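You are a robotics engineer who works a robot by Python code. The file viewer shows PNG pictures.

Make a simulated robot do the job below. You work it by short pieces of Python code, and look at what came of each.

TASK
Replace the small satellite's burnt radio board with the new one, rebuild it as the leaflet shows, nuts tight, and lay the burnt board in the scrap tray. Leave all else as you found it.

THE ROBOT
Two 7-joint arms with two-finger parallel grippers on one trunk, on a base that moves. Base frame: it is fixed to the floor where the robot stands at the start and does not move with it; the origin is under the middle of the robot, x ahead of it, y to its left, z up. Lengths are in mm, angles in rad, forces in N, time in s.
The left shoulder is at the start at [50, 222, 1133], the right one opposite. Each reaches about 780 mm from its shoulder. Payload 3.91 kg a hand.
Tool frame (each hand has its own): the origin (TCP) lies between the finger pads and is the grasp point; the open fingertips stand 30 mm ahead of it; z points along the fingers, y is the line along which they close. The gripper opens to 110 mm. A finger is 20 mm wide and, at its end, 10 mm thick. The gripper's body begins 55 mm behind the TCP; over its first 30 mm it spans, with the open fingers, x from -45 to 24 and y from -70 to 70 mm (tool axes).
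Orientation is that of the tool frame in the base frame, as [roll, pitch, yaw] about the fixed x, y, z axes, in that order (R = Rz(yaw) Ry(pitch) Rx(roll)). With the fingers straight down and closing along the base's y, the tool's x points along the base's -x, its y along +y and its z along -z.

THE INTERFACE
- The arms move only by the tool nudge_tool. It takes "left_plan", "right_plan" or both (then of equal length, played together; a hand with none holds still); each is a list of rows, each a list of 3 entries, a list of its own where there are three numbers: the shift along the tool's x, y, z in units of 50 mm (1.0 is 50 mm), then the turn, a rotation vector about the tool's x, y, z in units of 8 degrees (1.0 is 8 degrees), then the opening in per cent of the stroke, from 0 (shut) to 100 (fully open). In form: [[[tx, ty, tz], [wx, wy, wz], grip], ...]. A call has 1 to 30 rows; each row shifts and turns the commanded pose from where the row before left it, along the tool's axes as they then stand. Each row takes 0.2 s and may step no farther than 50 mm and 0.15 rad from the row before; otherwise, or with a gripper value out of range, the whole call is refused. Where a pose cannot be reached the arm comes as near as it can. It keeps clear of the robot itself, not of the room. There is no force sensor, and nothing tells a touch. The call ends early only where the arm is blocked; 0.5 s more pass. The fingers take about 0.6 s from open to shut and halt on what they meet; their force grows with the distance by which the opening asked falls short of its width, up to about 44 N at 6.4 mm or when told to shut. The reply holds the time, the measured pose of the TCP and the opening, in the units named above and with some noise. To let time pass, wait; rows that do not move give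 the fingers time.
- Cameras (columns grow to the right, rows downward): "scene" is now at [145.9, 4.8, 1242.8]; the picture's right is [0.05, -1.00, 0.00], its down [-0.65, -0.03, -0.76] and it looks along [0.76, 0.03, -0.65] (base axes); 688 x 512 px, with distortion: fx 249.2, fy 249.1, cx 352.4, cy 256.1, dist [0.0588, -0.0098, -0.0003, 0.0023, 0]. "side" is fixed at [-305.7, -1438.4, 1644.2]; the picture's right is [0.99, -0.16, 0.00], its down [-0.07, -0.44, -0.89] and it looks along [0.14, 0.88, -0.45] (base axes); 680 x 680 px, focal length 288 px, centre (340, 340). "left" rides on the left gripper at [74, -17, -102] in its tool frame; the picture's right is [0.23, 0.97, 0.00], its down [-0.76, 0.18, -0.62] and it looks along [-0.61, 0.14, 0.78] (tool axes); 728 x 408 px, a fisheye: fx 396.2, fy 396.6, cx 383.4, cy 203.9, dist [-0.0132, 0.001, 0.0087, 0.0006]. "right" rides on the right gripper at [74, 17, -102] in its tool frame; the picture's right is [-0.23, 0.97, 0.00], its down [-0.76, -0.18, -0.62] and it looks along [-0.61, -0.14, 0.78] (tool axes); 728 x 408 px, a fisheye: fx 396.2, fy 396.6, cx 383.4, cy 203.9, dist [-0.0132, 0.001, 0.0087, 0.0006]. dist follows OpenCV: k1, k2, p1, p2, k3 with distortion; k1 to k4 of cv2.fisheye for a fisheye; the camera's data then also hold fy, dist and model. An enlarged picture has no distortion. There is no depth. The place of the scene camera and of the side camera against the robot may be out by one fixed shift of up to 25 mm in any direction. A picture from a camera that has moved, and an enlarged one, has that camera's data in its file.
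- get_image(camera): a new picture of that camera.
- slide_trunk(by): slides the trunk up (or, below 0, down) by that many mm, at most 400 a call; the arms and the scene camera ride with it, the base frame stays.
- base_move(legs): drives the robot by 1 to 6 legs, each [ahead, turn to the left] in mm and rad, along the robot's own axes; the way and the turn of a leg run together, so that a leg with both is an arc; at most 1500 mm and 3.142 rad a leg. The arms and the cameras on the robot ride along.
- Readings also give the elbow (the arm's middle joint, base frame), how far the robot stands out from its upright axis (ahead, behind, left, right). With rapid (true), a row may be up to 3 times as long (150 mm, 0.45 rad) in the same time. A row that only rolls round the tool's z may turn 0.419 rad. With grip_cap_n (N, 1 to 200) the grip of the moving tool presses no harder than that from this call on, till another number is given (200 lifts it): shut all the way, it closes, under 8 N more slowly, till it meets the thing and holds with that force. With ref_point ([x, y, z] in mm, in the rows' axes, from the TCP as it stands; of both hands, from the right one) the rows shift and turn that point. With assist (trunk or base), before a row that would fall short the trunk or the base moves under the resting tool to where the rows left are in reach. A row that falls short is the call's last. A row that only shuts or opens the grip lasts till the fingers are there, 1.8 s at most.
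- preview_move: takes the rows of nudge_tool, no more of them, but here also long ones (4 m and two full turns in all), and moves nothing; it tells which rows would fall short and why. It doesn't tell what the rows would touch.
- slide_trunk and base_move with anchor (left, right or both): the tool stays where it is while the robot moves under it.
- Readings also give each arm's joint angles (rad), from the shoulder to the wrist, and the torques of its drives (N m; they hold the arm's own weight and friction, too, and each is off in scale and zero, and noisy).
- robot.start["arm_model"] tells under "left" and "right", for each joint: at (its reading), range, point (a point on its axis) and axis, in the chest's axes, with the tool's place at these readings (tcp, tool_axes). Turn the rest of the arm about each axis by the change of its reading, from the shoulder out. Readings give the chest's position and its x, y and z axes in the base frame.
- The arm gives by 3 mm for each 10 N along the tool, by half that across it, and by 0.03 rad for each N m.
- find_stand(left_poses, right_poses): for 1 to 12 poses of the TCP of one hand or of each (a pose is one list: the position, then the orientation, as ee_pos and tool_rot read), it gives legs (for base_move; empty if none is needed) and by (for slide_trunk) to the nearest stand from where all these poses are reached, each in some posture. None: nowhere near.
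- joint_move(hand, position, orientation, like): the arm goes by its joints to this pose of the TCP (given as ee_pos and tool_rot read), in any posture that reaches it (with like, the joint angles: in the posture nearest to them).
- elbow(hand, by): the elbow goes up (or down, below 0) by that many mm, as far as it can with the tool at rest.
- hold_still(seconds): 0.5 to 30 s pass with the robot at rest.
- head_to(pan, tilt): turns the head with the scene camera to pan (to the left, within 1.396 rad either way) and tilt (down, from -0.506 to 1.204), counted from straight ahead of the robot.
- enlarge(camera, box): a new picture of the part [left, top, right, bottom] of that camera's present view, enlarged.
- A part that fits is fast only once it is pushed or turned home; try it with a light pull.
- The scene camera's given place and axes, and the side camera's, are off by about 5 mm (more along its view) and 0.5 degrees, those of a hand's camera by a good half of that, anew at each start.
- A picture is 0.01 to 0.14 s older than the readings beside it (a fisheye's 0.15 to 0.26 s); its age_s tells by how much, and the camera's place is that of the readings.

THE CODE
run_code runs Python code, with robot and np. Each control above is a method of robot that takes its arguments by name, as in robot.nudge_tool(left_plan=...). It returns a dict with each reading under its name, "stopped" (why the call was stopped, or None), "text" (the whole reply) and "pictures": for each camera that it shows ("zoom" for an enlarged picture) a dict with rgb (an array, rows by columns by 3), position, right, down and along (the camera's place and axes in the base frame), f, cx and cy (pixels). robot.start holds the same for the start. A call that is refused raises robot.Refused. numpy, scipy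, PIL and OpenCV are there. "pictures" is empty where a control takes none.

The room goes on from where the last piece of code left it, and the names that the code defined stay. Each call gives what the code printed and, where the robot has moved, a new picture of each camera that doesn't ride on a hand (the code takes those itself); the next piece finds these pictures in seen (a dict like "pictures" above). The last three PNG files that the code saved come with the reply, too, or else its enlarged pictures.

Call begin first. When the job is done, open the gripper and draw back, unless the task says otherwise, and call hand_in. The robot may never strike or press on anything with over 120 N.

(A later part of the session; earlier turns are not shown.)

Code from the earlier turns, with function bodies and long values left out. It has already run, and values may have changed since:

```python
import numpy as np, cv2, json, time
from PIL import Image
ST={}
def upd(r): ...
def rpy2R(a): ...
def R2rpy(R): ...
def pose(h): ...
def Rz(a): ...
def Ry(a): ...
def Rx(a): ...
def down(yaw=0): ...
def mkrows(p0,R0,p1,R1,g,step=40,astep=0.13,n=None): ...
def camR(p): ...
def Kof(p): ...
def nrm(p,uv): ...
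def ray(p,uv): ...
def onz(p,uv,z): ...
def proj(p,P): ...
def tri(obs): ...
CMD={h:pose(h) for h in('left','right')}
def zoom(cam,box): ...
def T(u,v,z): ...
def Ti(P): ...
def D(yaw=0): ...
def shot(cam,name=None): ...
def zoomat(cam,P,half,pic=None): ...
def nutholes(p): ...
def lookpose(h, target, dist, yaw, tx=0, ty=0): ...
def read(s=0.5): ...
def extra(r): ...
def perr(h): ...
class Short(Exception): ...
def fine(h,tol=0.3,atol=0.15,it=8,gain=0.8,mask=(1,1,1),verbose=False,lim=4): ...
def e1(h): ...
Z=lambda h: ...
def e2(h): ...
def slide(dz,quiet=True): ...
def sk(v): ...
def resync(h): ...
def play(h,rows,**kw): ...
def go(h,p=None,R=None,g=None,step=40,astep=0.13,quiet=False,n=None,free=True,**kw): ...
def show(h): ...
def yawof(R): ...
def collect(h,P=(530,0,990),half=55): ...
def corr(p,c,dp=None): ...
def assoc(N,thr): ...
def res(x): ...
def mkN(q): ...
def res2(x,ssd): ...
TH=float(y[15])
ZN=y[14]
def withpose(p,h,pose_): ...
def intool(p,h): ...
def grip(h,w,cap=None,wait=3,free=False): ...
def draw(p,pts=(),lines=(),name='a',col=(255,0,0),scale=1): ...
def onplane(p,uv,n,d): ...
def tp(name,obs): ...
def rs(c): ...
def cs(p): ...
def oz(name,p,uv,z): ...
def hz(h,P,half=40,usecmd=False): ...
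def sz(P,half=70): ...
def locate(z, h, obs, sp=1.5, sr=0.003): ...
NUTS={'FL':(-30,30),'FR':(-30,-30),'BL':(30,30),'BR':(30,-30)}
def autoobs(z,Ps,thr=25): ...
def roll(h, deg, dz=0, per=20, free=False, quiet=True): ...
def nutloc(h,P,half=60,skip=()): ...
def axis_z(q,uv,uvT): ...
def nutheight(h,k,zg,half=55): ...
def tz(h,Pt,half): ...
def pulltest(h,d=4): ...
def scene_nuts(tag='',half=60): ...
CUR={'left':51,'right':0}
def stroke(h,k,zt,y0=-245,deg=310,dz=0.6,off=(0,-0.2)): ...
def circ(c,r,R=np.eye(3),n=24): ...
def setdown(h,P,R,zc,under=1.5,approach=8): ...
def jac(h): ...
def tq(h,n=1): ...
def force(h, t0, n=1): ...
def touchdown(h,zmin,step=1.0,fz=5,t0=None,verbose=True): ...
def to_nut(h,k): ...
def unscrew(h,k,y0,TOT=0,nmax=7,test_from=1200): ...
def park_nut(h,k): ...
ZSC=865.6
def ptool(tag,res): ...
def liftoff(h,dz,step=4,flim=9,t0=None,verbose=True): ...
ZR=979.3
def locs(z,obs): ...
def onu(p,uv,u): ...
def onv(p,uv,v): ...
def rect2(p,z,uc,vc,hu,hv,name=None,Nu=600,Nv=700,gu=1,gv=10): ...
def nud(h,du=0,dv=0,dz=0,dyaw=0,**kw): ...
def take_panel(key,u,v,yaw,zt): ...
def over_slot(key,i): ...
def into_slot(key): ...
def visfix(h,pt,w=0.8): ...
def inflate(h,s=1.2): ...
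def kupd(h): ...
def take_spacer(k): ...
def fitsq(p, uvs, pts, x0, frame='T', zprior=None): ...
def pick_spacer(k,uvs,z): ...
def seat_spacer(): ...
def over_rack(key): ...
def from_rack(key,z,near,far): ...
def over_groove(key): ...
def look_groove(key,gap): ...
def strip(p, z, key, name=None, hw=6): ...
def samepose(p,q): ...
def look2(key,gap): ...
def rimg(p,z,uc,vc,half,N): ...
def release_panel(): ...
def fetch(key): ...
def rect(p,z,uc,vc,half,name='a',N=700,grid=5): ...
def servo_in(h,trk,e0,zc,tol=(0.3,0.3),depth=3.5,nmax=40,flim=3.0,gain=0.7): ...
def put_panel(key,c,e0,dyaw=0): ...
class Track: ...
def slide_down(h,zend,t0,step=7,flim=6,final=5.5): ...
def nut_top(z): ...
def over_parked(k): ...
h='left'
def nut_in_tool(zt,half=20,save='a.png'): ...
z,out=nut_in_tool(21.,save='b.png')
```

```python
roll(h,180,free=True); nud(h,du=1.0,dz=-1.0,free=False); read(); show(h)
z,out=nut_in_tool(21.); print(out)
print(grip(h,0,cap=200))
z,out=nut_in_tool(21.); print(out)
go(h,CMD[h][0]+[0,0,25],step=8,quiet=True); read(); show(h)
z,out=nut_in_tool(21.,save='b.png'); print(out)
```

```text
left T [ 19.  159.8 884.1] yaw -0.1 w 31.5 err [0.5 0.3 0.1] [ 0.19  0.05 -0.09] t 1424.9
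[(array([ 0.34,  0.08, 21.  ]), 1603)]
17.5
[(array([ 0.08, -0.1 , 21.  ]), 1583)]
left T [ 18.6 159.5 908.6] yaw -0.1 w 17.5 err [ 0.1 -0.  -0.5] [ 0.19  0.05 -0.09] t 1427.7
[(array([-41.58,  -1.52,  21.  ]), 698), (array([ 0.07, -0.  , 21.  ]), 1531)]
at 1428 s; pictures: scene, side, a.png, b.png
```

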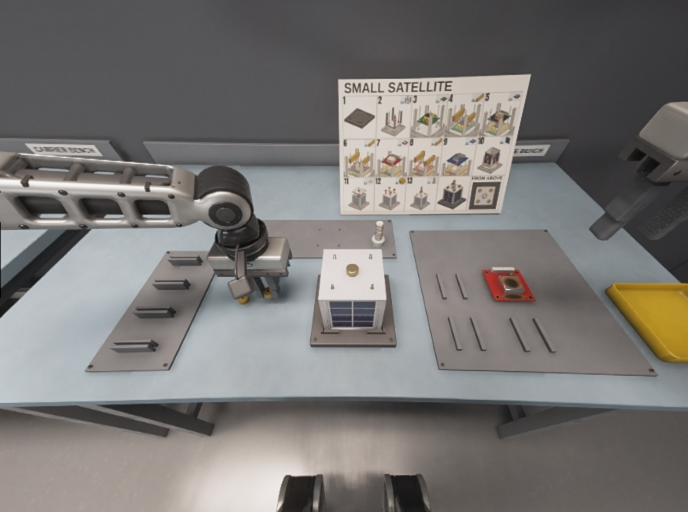

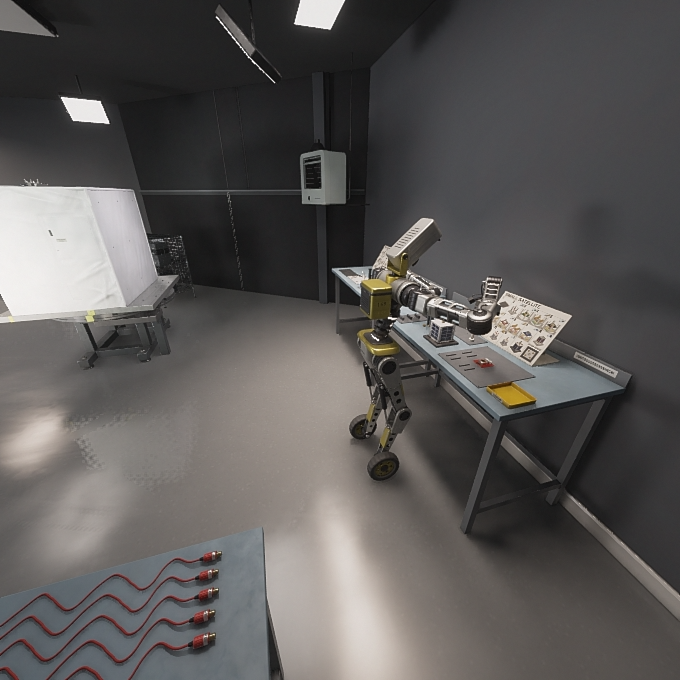

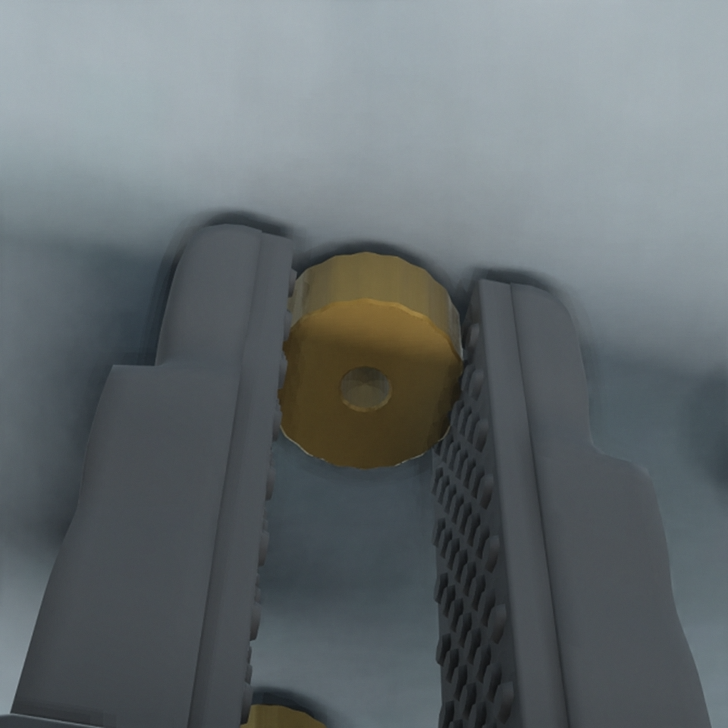

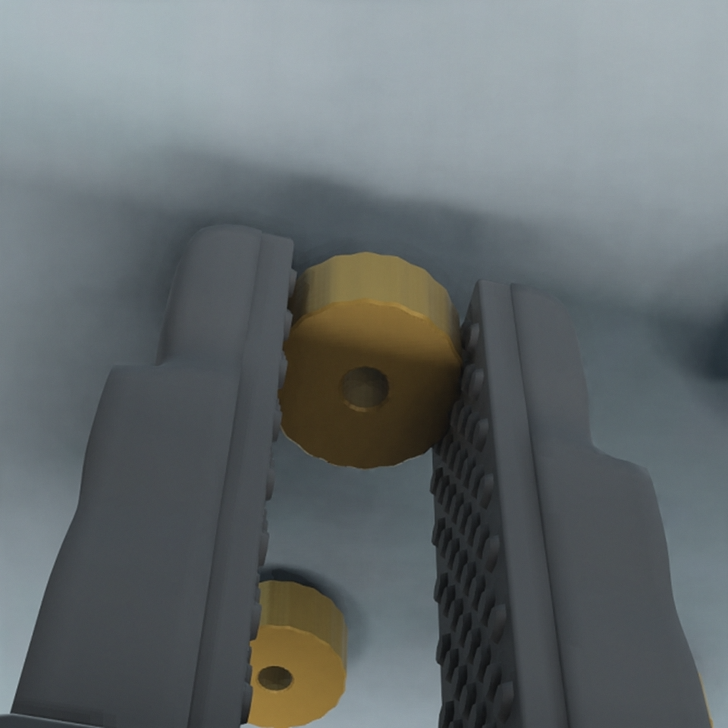

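```python
go(h,T(20,160,1045),D(0),step=35,quiet=True); go(h,T(*NUTS['FL'],1045),D(0),step=30,quiet=True); go(h,T(*NUTS['FL'],1022),D(0),step=10,quiet=True); read(); show(h)
z=hz(h,T(-5,5,975),60); Image.fromarray(z['rgb']).save('a.png')
for k in NUTS: print(k,proj(z,T(*NUTS[k],ZR))[0].round(1))
z2=hz(h,T(-30,30,982),20); Image.fromarray(z2['rgb']).save('b.png'); print(proj(z2,T(-30,30,ZR))[0].round(1)); print(ST['left_joint angles'])
```

```text
left T [ -30.4   29.6 1023.1] yaw 0.0 w 17.5 err [-0.3 -0.3  0.8] [ 0.27 -0.    0.03] t 1431.7
FL [494.2 358.4]
FR [317.6 321.6]
BL [464.2 480.3]
BR [319.9 456.1]
[348.  389.7]
[1.705, 0.379, -1.674, 1.986, 1.662, -1.475, 1.588]
at 1432 s; pictures: scene, side, a.png, b.png
```

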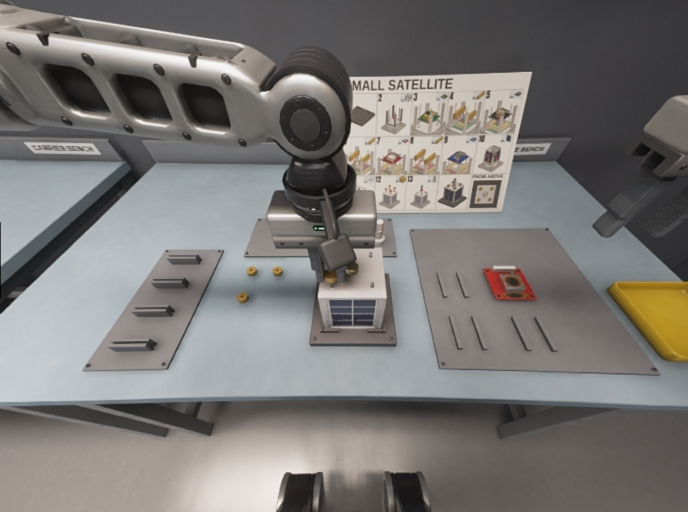

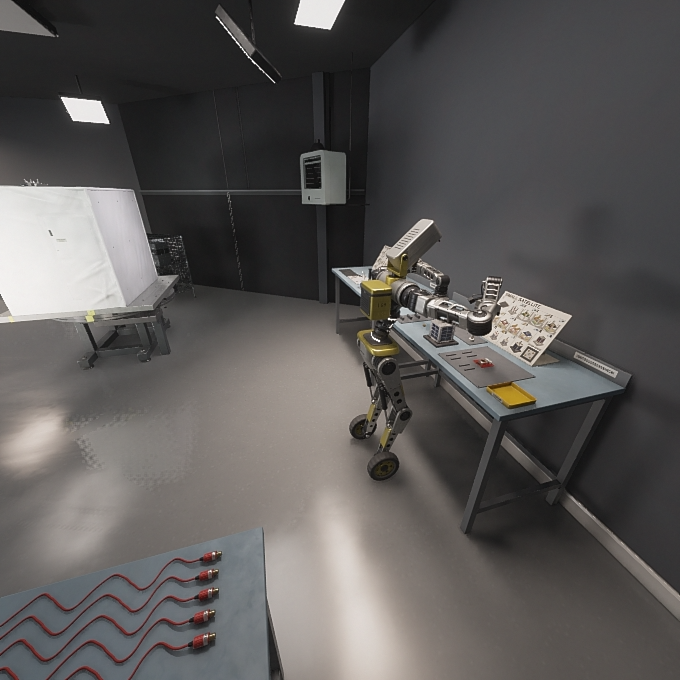

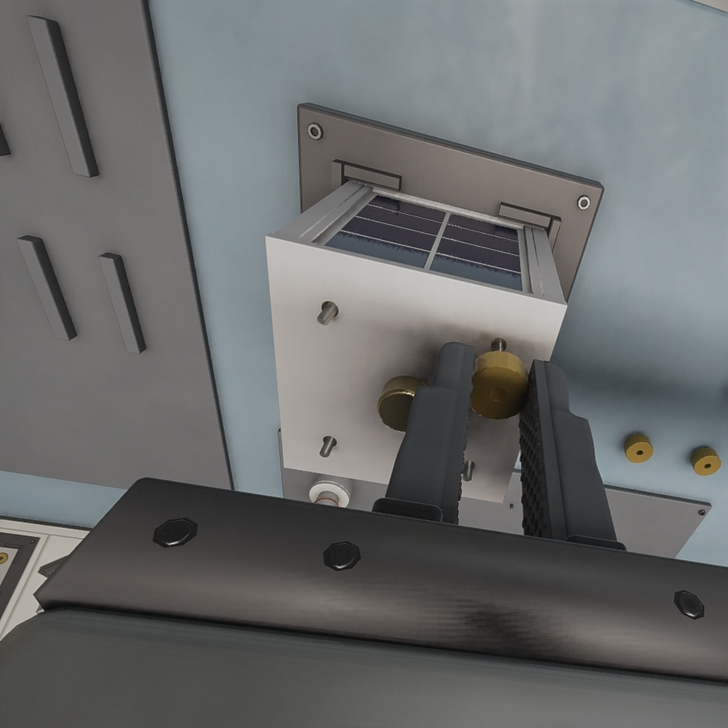

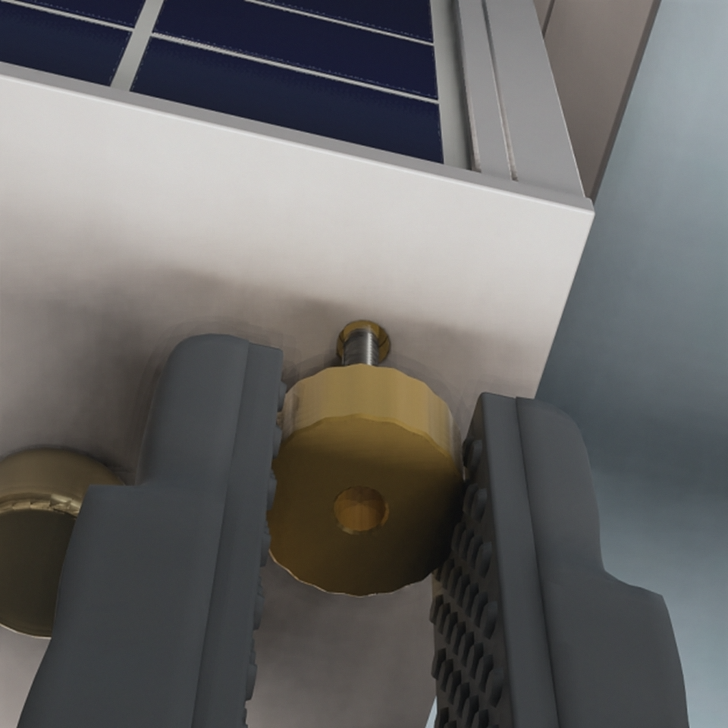

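```python
def crops(z,Ps,r=22,sc=8,name='a.png',cols=3):
    tiles=[]
    for P in Ps:
        c=proj(z,P)[0]; M=np.array([[sc,0,-(c[0]-r)*sc],[0,sc,-(c[1]-r)*sc]],float)
        t=cv2.warpAffine(z['rgb'],M,(2*r*sc,2*r*sc),flags=cv2.INTER_CUBIC).copy()
        cv2.drawMarker(t,(r*sc,r*sc),(255,0,0),cv2.MARKER_CROSS,14,1); tiles.append(t)
    while len(tiles)%cols: tiles.append(np.zeros_like(tiles[0]))
    Image.fromarray(np.vstack([np.hstack(tiles[i:i+cols]) for i in range(0,len(tiles),cols)])).save(name)
z=hz(h,T(-10,0,975),42); Image.fromarray(z['rgb']).save('b.png')
Ps=[T(-30,-30,ZR),T(30,-30,ZR),T(30,30,ZR),T(-50,-50,970.4),T(-50,50,970.4),T(50,-50,970.4)]
crops(z,Ps); print([proj(z,P)[0].round(1) for P in Ps])
```

```text
[array([266.5, 303.9]), array([270.2, 513.2]), array([494.6, 550.9]), array([176.7, 173.2]), array([649.3, 281.6]), array([208.7, 533. ])]
at 1432 s; pictures: b.png, a.png
```

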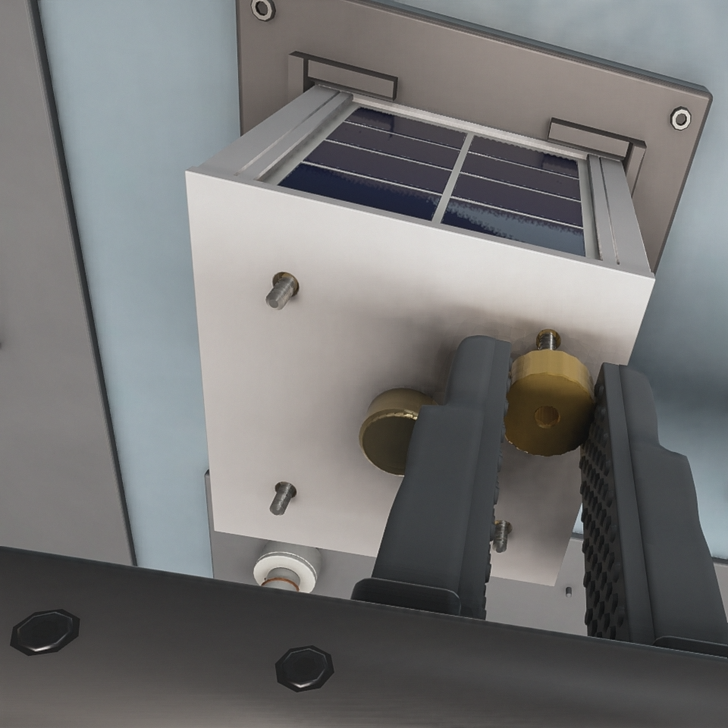

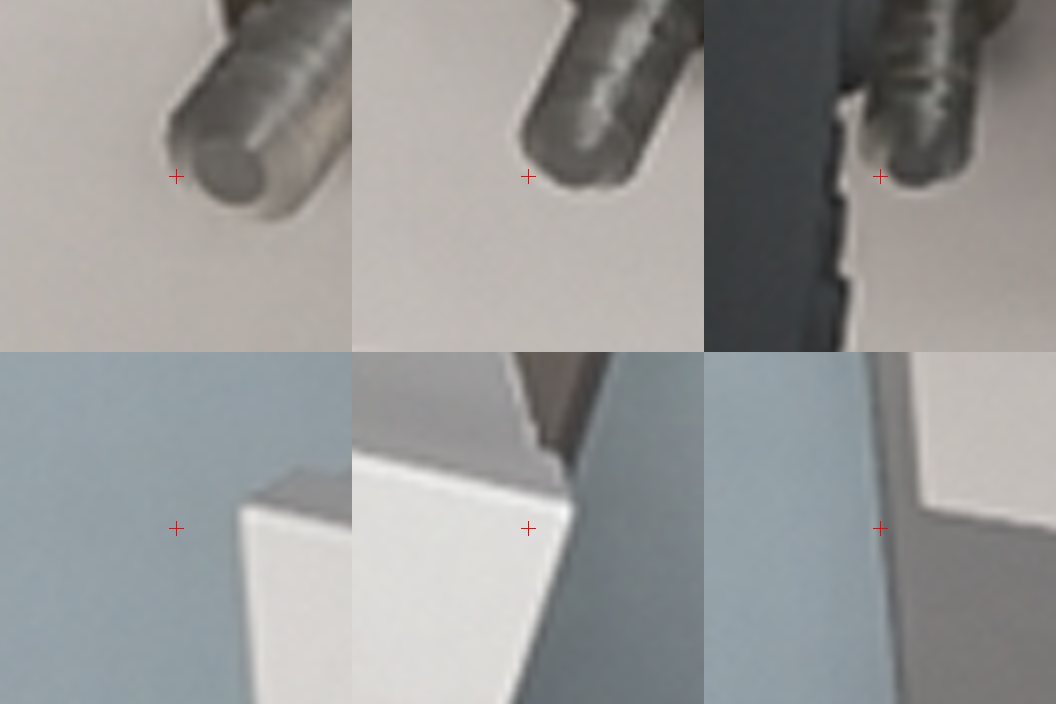

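```python
def picks(z,Ps,px,r=22,sc=8,cols=3):
    obs=[]
    for i,(P,q) in enumerate(zip(Ps,px)):
        if q is None: continue
        o=np.array([(i%cols)*2*r*sc+r*sc,(i//cols)*2*r*sc+r*sc]); obs.append((proj(z,P)[0]+(np.array(q)-o)/sc,P))
    return obs
obs=picks(z,Ps,[(231,173),(575,161),(917,164),(240,505),(574,501),(921,506)])
obs+=[((262,8),T(-66,-66,ZSC)),((681.5,118.5),T(-66,66,ZSC))]
q,pt,Rt=ptool('all',locate(z,h,obs))
q,pt,Rt=ptool('tips',locate(z,h,obs[:3]))
q,pt,Rt=ptool('lid',locate(z,h,obs[3:6]))
q,pt,Rt=ptool('all',locate(z,h,obs))
print('nut bottom',Ti(pt+Rt@[0,0,34.5]).round(2))
```

```text
all vis [ -29.22   30.12 1023.07] cmd [ -30.05   29.96 1022.27] rot [ 0.34  0.08 -0.02] res 1.9
tips vis [ -29.86   30.34 1023.11] cmd [ -30.05   29.96 1022.27] rot [ 0.16 -0.11 -0.03] res 0.4
lid vis [ -29.15   30.25 1023.11] cmd [ -30.05   29.96 1022.27] rot [ 0.21 -0.03 -0.01] res 0.2
all vis [ -29.22   30.12 1023.07] cmd [ -30.05   29.96 1022.27] rot [ 0.34  0.08 -0.02] res 1.9
nut bottom [-29.27  30.33 988.57]
at 1432 s; pictures: none, as the robot has not moved
```

```python
nud(h,du=-0.2,dv=-0.3,dz=-6,step=2); read(); t0=tq(h,3)
print(touchdown(h,1002,step=1.0,fz=4,t0=t0)); show(h)
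z,out=nut_in_tool(21.,half=24); print(out)
```

```text
z 1015.3 meas 1015.3 F [-0.2  0.4  1.5]
   z 1014.3 meas 1014.9 F [-0.1  0.5  1.1]
   z 1013.3 meas 1012.7 F [-0.3  0.7  0.8]
   z 1012.3 meas 1012.2 F [-0.4  0.6  1.4]
   z 1011.3 meas 1012.1 F [ 0.3  0.1 -0. ]
   z 1010.3 meas 1010.4 F [-0.1  0.4  0.8]
   z 1009.3 meas 1008.6 F [0.  0.4 0.9]
   z 1008.3 meas 1008.3 F [-0.4  0.8 -0.9]
   z 1007.3 meas 1008.3 F [-0.9  0.9 -0.2]
   z 1006.3 meas 1008.3 F [-1.1  3.8  6.5]
True
left T [ -29.8   28.8 1008.3] yaw 0.0 w 17.5 err [ 0.5 -0.9  2. ] [ 0.27 -0.    0.03] t 1439.1
[(array([ 2.42, -0.3 , 21.  ]), 1108)]
at 1439 s; pictures: scene, side, a.png
```

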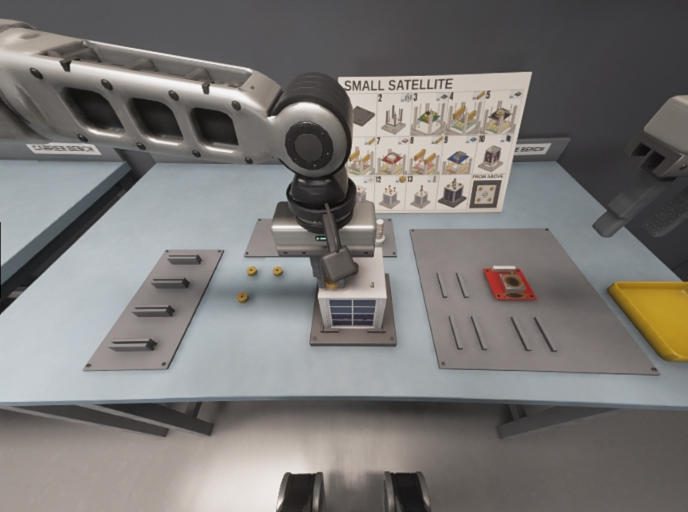

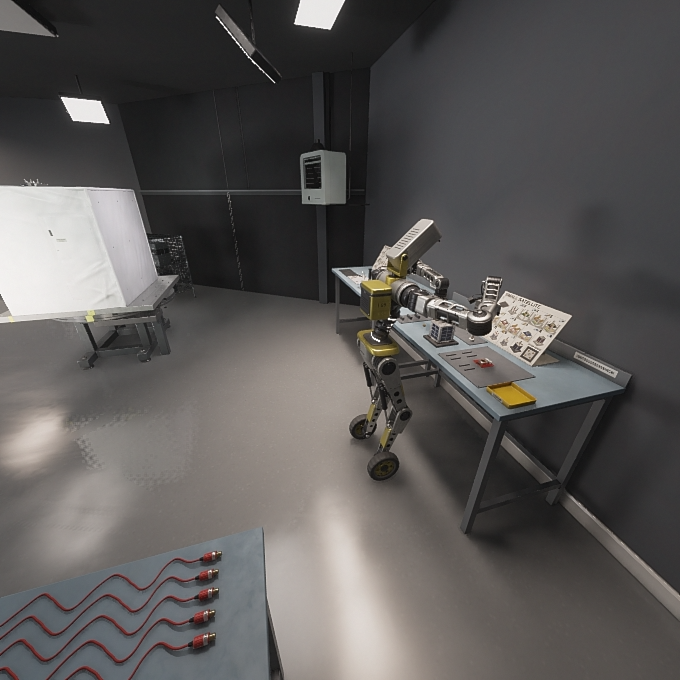

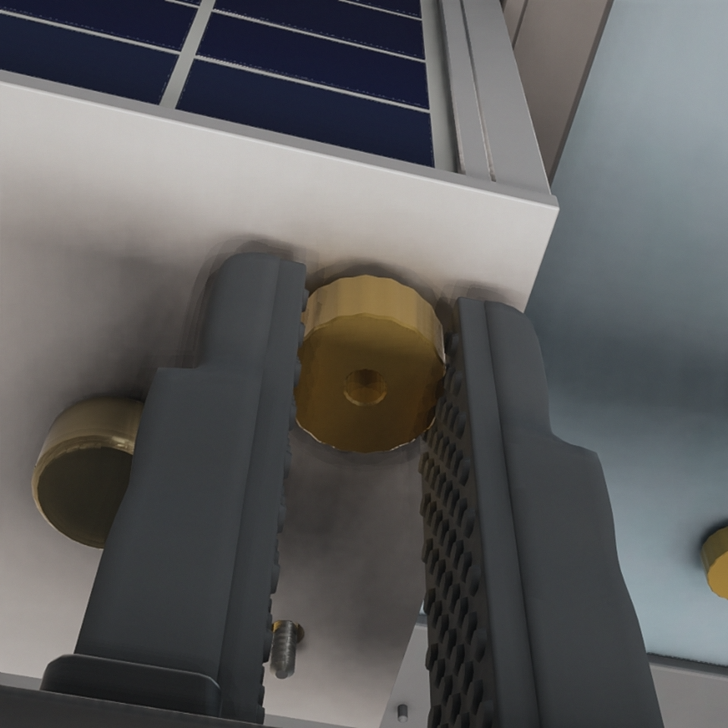

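```python
nud(h,dv=0.4); CUR[h]=0
def turn(h,deg,dz=0,seg=62,t0=None,lim=None):
    n=int(np.ceil(abs(deg)/seg))
    for i in range(n):
        roll(h,deg/n,dz=dz/n,per=21); CUR[h]+=deg/n
        dy=(yawof(pose(h)[1])-CUR[h]+180)%360-180; t7=ST[h+'_joint torques'][6]
        print('  yaw %.0f'%CUR[h],'z %.1f'%pose(h)[0][2],'err',((pose(h)[0]-CMD[h][0])@Rz(TH)).round(1),'dyaw %.1f'%dy,'tq7',t7,'w',ST[h+'_gripper_width'],'j7',ST[h+'_joint angles'][6], force(h,t0).round(1) if t0 is not None else '')
        if lim and abs(t7+0.15)>lim: return True
    return False
turn(h,-245,dz=0,t0=t0)
z,out=nut_in_tool(21.,half=24); print(out)
```

```text
yaw -61 z 1008.2 err [ 0.5 -1.4  1.9] dyaw 0.2 tq7 -0.16 w 17.5 j7 0.527 [-3.2  0.8  5. ]
  yaw -122 z 1008.1 err [ 0.4 -1.3  1.8] dyaw 0.1 tq7 -0.23 w 17.5 j7 -0.545 [-3.1  0.3  2.7]
  yaw -184 z 1007.9 err [ 0.4 -1.2  1.6] dyaw -0.0 tq7 -0.24 w 17.5 j7 -1.616 [-3.3  3.2  5.5]
  yaw -245 z 1007.8 err [ 0.5 -1.1  1.5] dyaw -0.0 tq7 -0.21 w 17.5 j7 -2.686 [-1.   0.2  3.2]
[(array([-10.65,  46.41,  21.  ]), 1478), (array([ 0.07, -0.65, 21.  ]), 905)]
at 1443 s; pictures: scene, side, a.png
```

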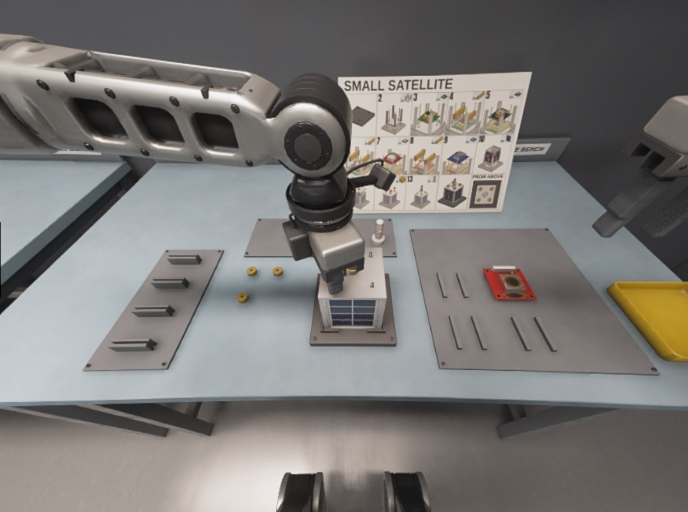

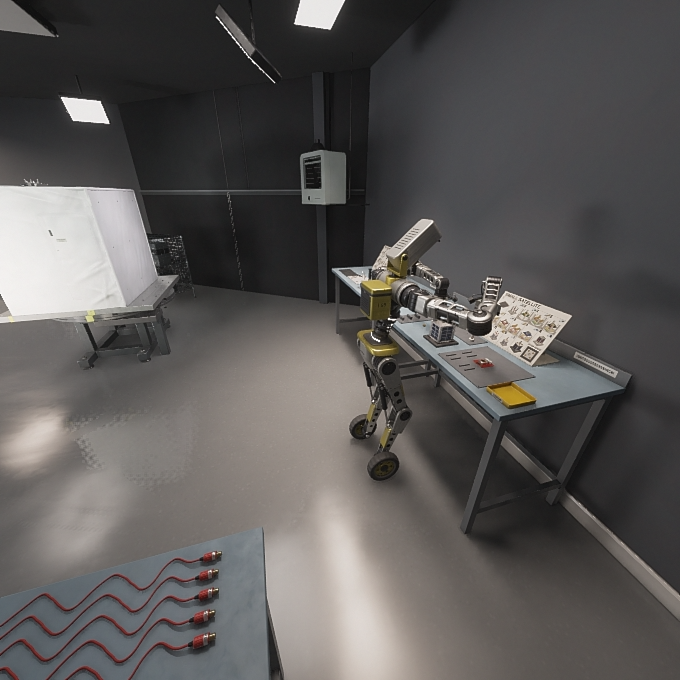

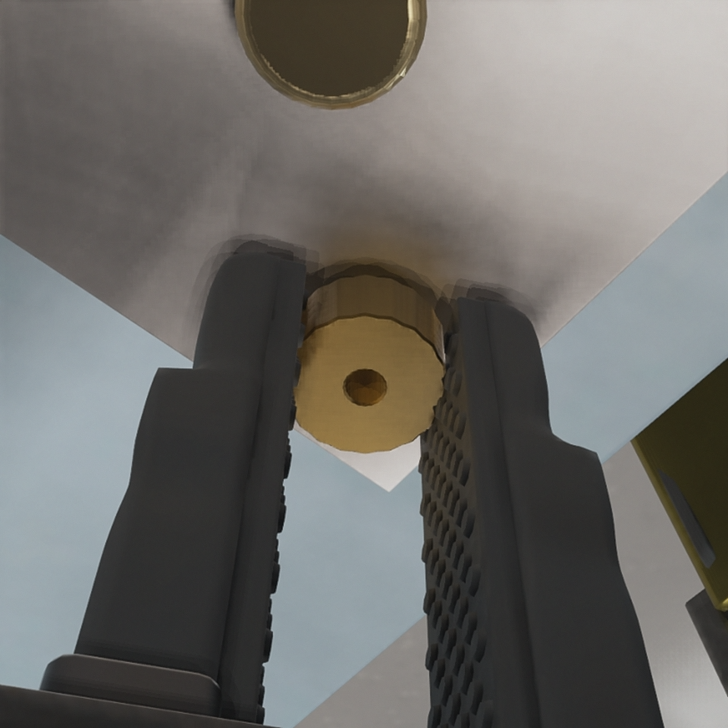

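```python
print(Ti(CMD[h][0]).round(2))
def tstroke(h,k,zt,y1,deg=310,dz=-0.6,lim=0.3,off=(-0.2,0),seg=62):
    grip(h,30,wait=2)
    roll(h,y1-CUR[h],free=True,per=23.5); CUR[h]=y1
    go(h,T(NUTS[k][0]+off[0],NUTS[k][1]+off[1],zt),D(y1),quiet=True); t0=tq(h,2)
    w=grip(h,0,wait=2); print('stroke: w',w,'F',force(h,t0).round(1),'z',pose(h)[0][2])
    return turn(h,-deg,dz=dz,t0=t0,lim=lim,seg=seg)
nud(h,dz=1.0)
for zt in (1007.2,1006.6,1006.0):
    r=tstroke(h,'FL',zt,65,seg=104)
    if r: break
z,out=nut_in_tool(21.,half=24); print(out)
```

```text
[ -30.25   30.06 1006.27]
stroke: w 17.4 F [-0.6  0.4 -0.3] z 1009.3
  yaw -38 z 1007.3 err [-0.3 -0.1  0.3] dyaw -0.1 tq7 -0.17 w 17.4 j7 0.922 [-0.3  1.5 -0.7]
  yaw -142 z 1006.1 err [ 1.8  0.3 -0.7] dyaw -0.1 tq7 -0.19 w 17.4 j7 -0.883 [-0.2 -0.5 -0.3]
  yaw -245 z 1007.3 err [ 1.1 -0.6  0.7] dyaw -0.0 tq7 -0.18 w 17.4 j7 -2.69 [-0.3 -0.2 -0.9]
stroke: w 17.7 F [-0.1  0.1  0.1] z 1006.9
  yaw -38 z 1006.0 err [ 0.8  0.3 -0.4] dyaw -0.1 tq7 -0.22 w 17.9 j7 0.922 [0.4 0.1 0.2]
  yaw -142 z 1005.8 err [ 1.   0.2 -0.4] dyaw 0.1 tq7 -0.18 w 17.9 j7 -0.883 [ 2.2 -1.4 -6.9]
  yaw -245 z 1005.7 err [ 0.6  0.3 -0.3] dyaw -0.5 tq7 -0.24 w 17.8 j7 -2.688 [-0.1 -2.6 -3.4]
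stroke: w 18.0 F [ 0.8 -0.6  0.4] z 1006.3
  yaw -38 z 1006.1 err [0.4 0.3 0.3] dyaw -0.4 tq7 -0.25 w 17.8 j7 0.922 [-0.   0.1  3. ]
  yaw -142 z 1005.9 err [0.6 0.4 0.3] dyaw -0.5 tq7 -0.24 w 17.8 j7 -0.887 [ 0.5 -0.3  0.4]
  yaw -245 z 1005.7 err [0.7 0.  0.3] dyaw -0.4 tq7 -0.2 w 17.8 j7 -2.691 [-2.2 -0.3  0.5]
[(array([-13.97,  43.27,  21.  ]), 1335), (array([-0.08, -0.35, 21.  ]), 1076)]
at 1475 s; pictures: scene, side, a.png
```

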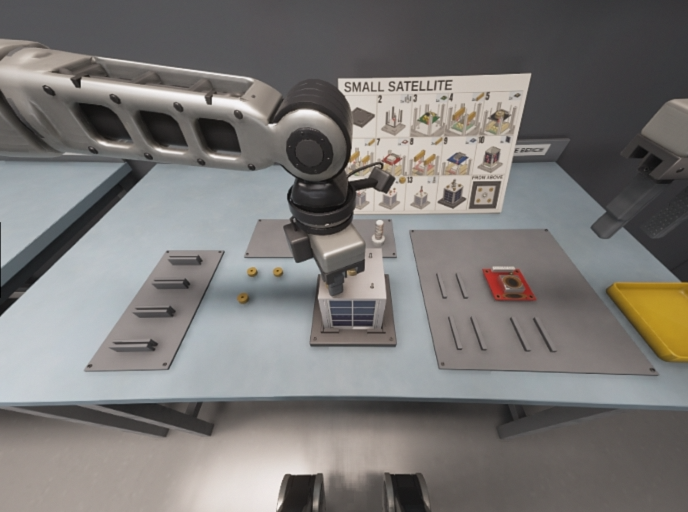

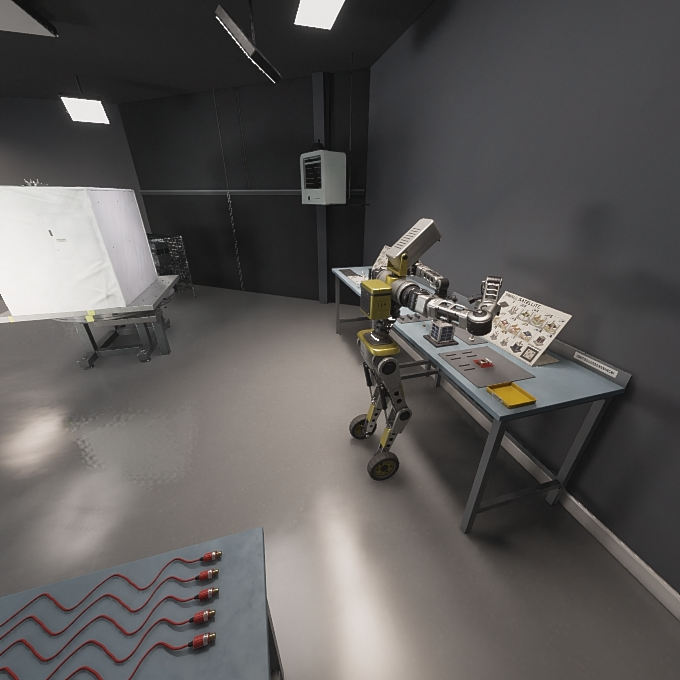

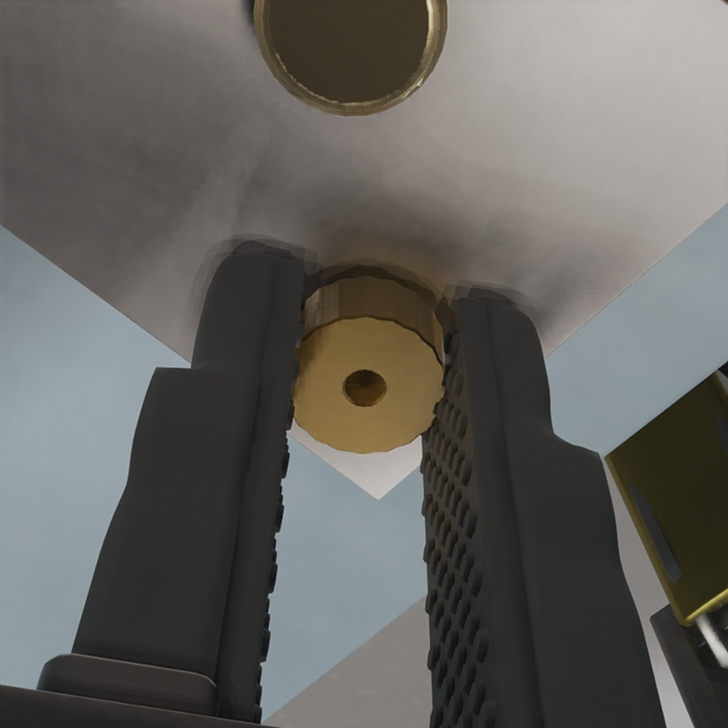

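```python
r=tstroke(h,'FL',1005.4,65,seg=21,dz=-0.5,lim=0.3); print(r)
z,out=nut_in_tool(21.,half=24); print(out)
```

```text
stroke: w 18.5 F [ 0.8 -0.5  0.3] z 1004.7
  yaw 44 z 1004.7 err [-0.8 -0.1 -0.5] dyaw -0.5 tq7 -0.21 w 18.5 j7 2.367 [-0.3  0.2 -0.2]
  yaw 24 z 1004.6 err [-1.   0.3 -0.5] dyaw -0.7 tq7 -0.16 w 18.5 j7 2.002 [-0.2 -0.6  0.2]
  yaw 3 z 1004.7 err [ 0.2  0.4 -0.4] dyaw -0.4 tq7 -0.25 w 18.5 j7 1.642 [-2.4  0.1  0.1]
  yaw -18 z 1004.7 err [ 0.3  0.7 -0.4] dyaw -0.5 tq7 -0.23 w 18.5 j7 1.283 [-0.4  0.4  0.3]
  yaw -38 z 1003.3 err [ 0.1  0.1 -1.7] dyaw -0.3 tq7 -0.24 w 18.5 j7 0.927 [-0.3  2.6  3.2]
  yaw -59 z 1003.3 err [ 0.4  0.3 -1.7] dyaw -0.5 tq7 -0.25 w 18.5 j7 0.557 [-0.1  2.3  1.2]
  yaw -80 z 1003.2 err [ 0.6  0.4 -1.8] dyaw -0.4 tq7 -0.25 w 18.5 j7 0.199 [-0.4  2.4  0.7]
  yaw -100 z 1005.3 err [ 0.4 -0.2  0.4] dyaw -0.6 tq7 -0.24 w 18.5 j7 -0.164 [1.7 2.4 0.2]
  yaw -121 z 1005.3 err [ 0.7 -0.4  0.4] dyaw -0.4 tq7 -0.24 w 18.5 j7 -0.524 [0.5 2.1 0.3]
  yaw -142 z 1005.2 err [ 0.9 -0.8  0.3] dyaw -0.6 tq7 -0.28 w 18.5 j7 -0.888 [1.6 2.2 0.2]
  yaw -162 z 1005.0 err [ 0.8 -0.7  0.2] dyaw -0.3 tq7 -0.3 w 18.5 j7 -1.244 [0.  0.4 0.7]
  yaw -183 z 1005.0 err [ 0.9 -1.   0.2] dyaw -0.5 tq7 -0.25 w 18.5 j7 -1.606 [ 2.4 -0.8  0.2]
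  yaw -204 z 1005.1 err [ 0.3 -2.5  0.3] dyaw -0.3 tq7 -0.33 w 18.5 j7 -1.962 [ 2.4 -0.9 -2.2]
  yaw -224 z 1005.1 err [ 0.1 -2.3  0.4] dyaw -0.3 tq7 -0.28 w 18.5 j7 -2.327 [ 0.  -2.8 -1.7]
  yaw -245 z 1005.0 err [-0.1 -2.5  0.3] dyaw -0.1 tq7 -0.36 w 18.5 j7 -2.684 [-0.5 -2.8 -2.4]
False
[(array([-16.68,  42.76,  21.  ]), 1220), (array([-1.48, -0.15, 21.  ]), 1117)]
at 1490 s; pictures: scene, side, a.png
```

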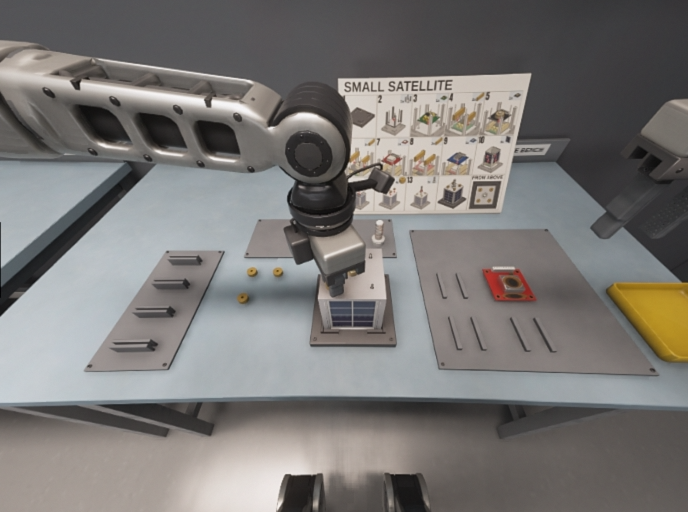

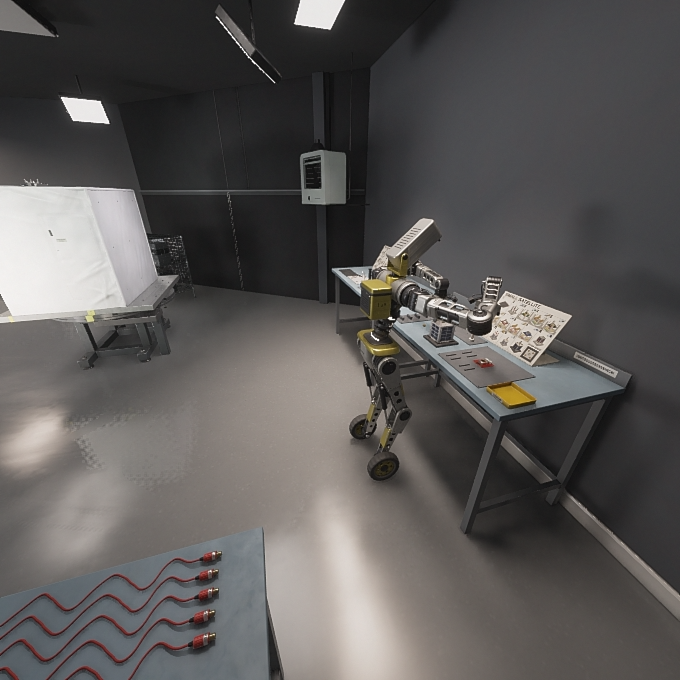

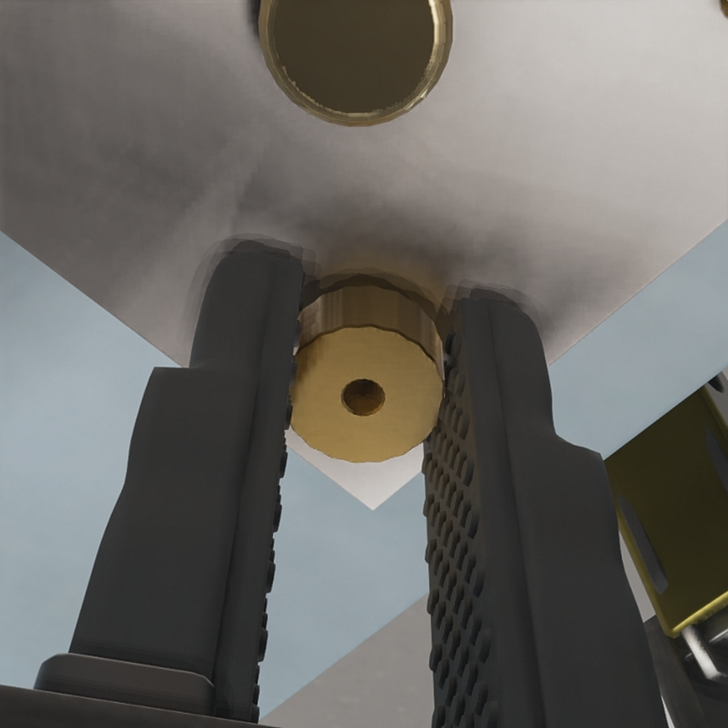

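```python
r=tstroke(h,'FL',1005.2,40,deg=120,seg=10,dz=0,lim=0.45); print(r)
z,out=nut_in_tool(21.,half=24); print(out)
```

```text
stroke: w 17.8 F [-0.3  0.3  0.4] z 1005.3
  yaw 30 z 1005.3 err [ 0.2 -0.7  0.1] dyaw -0.1 tq7 -0.33 w 17.4 j7 2.119 [ 0.  -0.1 -1.7]
  yaw 20 z 1005.3 err [ 0.4 -0.7  0.1] dyaw -0.3 tq7 -0.38 w 17.4 j7 1.937 [-2.4 -0.1 -3. ]
  yaw 10 z 1005.3 err [ 0.5 -0.8  0.1] dyaw -0.2 tq7 -0.41 w 17.4 j7 1.766 [-2.5 -0.3 -3.3]
  yaw 0 z 1005.3 err [ 0.5 -0.8  0.1] dyaw -0.4 tq7 -0.4 w 17.4 j7 1.587 [-0.7 -3.  -3.2]
  yaw -10 z 1005.3 err [ 0.5 -0.8  0.1] dyaw -0.2 tq7 -0.41 w 17.4 j7 1.415 [-0.7 -3.5 -3.4]
  yaw -20 z 1005.3 err [ 0.5 -0.9  0.1] dyaw -0.1 tq7 -0.37 w 17.4 j7 1.243 [-2.3 -2.2 -3.2]
  yaw -30 z 1005.3 err [ 0.4 -0.9  0.1] dyaw -0.3 tq7 -0.43 w 17.4 j7 1.065 [-0.9 -3.  -1.2]
  yaw -40 z 1005.3 err [ 0.4 -1.   0.1] dyaw -0.0 tq7 -0.47 w 17.4 j7 0.895 [-1.3 -2.8 -1.1]
  yaw -50 z 1005.3 err [ 0.4 -1.   0.1] dyaw -0.3 tq7 -0.44 w 17.4 j7 0.716 [-1.4 -2.7 -0.8]
  yaw -60 z 1005.3 err [ 0.3 -1.   0.1] dyaw 0.1 tq7 -0.47 w 17.4 j7 0.548 [-1.7 -2.6 -1. ]
  yaw -70 z 1005.3 err [ 0.2 -1.1  0.1] dyaw -0.2 tq7 -0.47 w 17.4 j7 0.37 [-1.3 -3.4 -1.4]
  yaw -80 z 1005.3 err [ 0.1 -1.1  0.1] dyaw -0.0 tq7 -0.52 w 17.4 j7 0.197 [-2.4 -1.9 -1. ]
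False
[(array([ 0.74, -0.01, 21.  ]), 748)]
at 1502 s; pictures: scene, side, a.png
```

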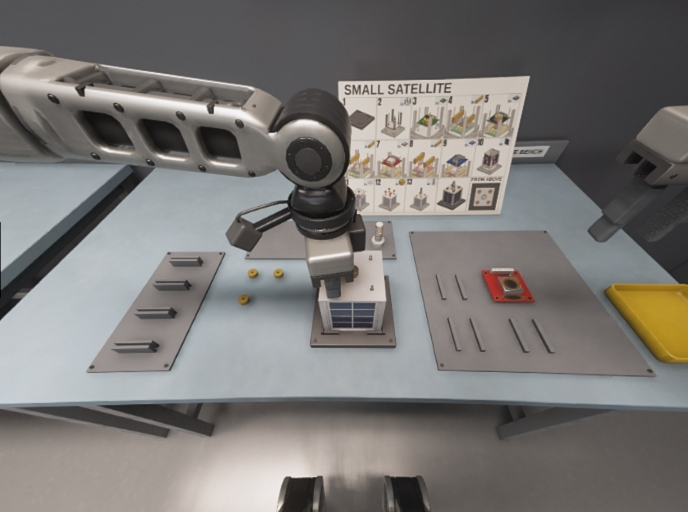

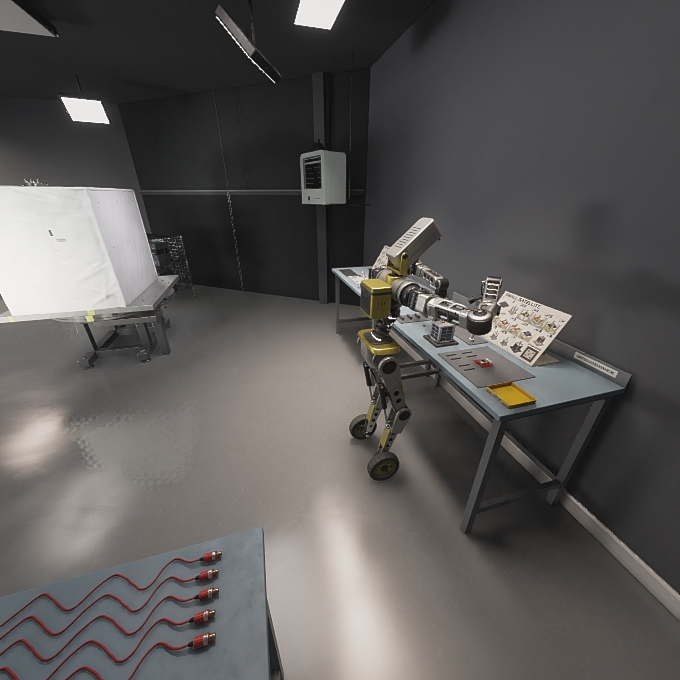

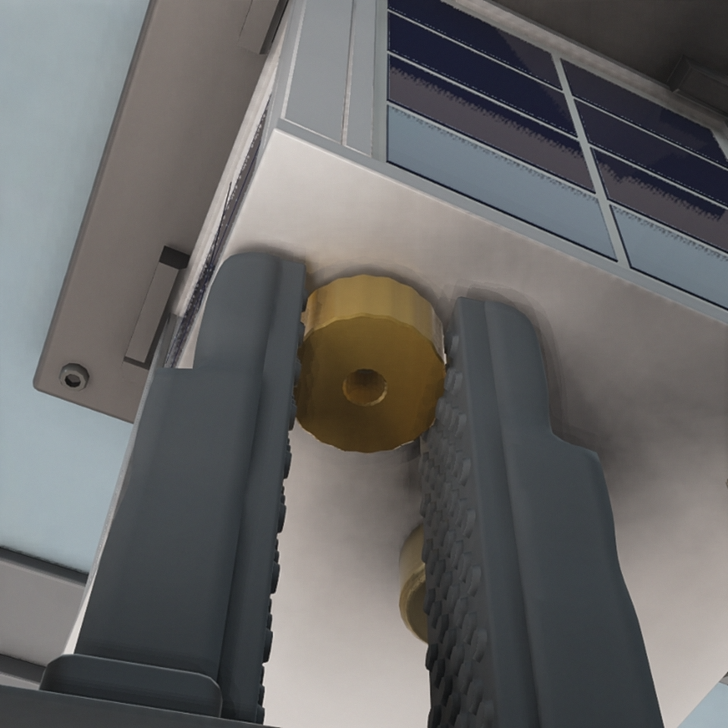

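```python
import inspect
grip(h,30,wait=2); roll(h,0-CUR[h],free=True,per=23.5); CUR[h]=0
go(h,T(-30,10,1035),D(0),quiet=True) if False else None
go(h,T(*NUTS['FL'],1030),D(0),step=8,quiet=True); go(h,T(-10,45,1030),D(0),g=60,step=15,quiet=True); read(); show(h)
z=hz(h,T(-10,0,975),42); Image.fromarray(z['rgb']).save('b.png')
Ps=[T(-30,-30,ZR),T(30,-30,ZR),T(-30,30,ZN),T(-50,-50,970.4),T(-50,50,970.4),T(50,-50,970.4)]
crops(z,Ps); print([proj(z,P)[0].round(1) for P in Ps]); print(nutholes(z))
```

```text
left T [  -9.3   44.4 1029.1] yaw -0.4 w 65.6 err [ 0.6 -0.6 -0.6] [ 0.03 -0.17 -0.37] t 1507.1
[array([287.6, 323. ]), array([303.9, 541.7]), array([551. , 389.9]), array([198.1, 192.4]), array([654.7, 303.9]), array([250.4, 566.7])]
[(554.878453038674, 385.67127071823205, 362)]
at 1507 s; pictures: scene, side, b.png, a.png
```

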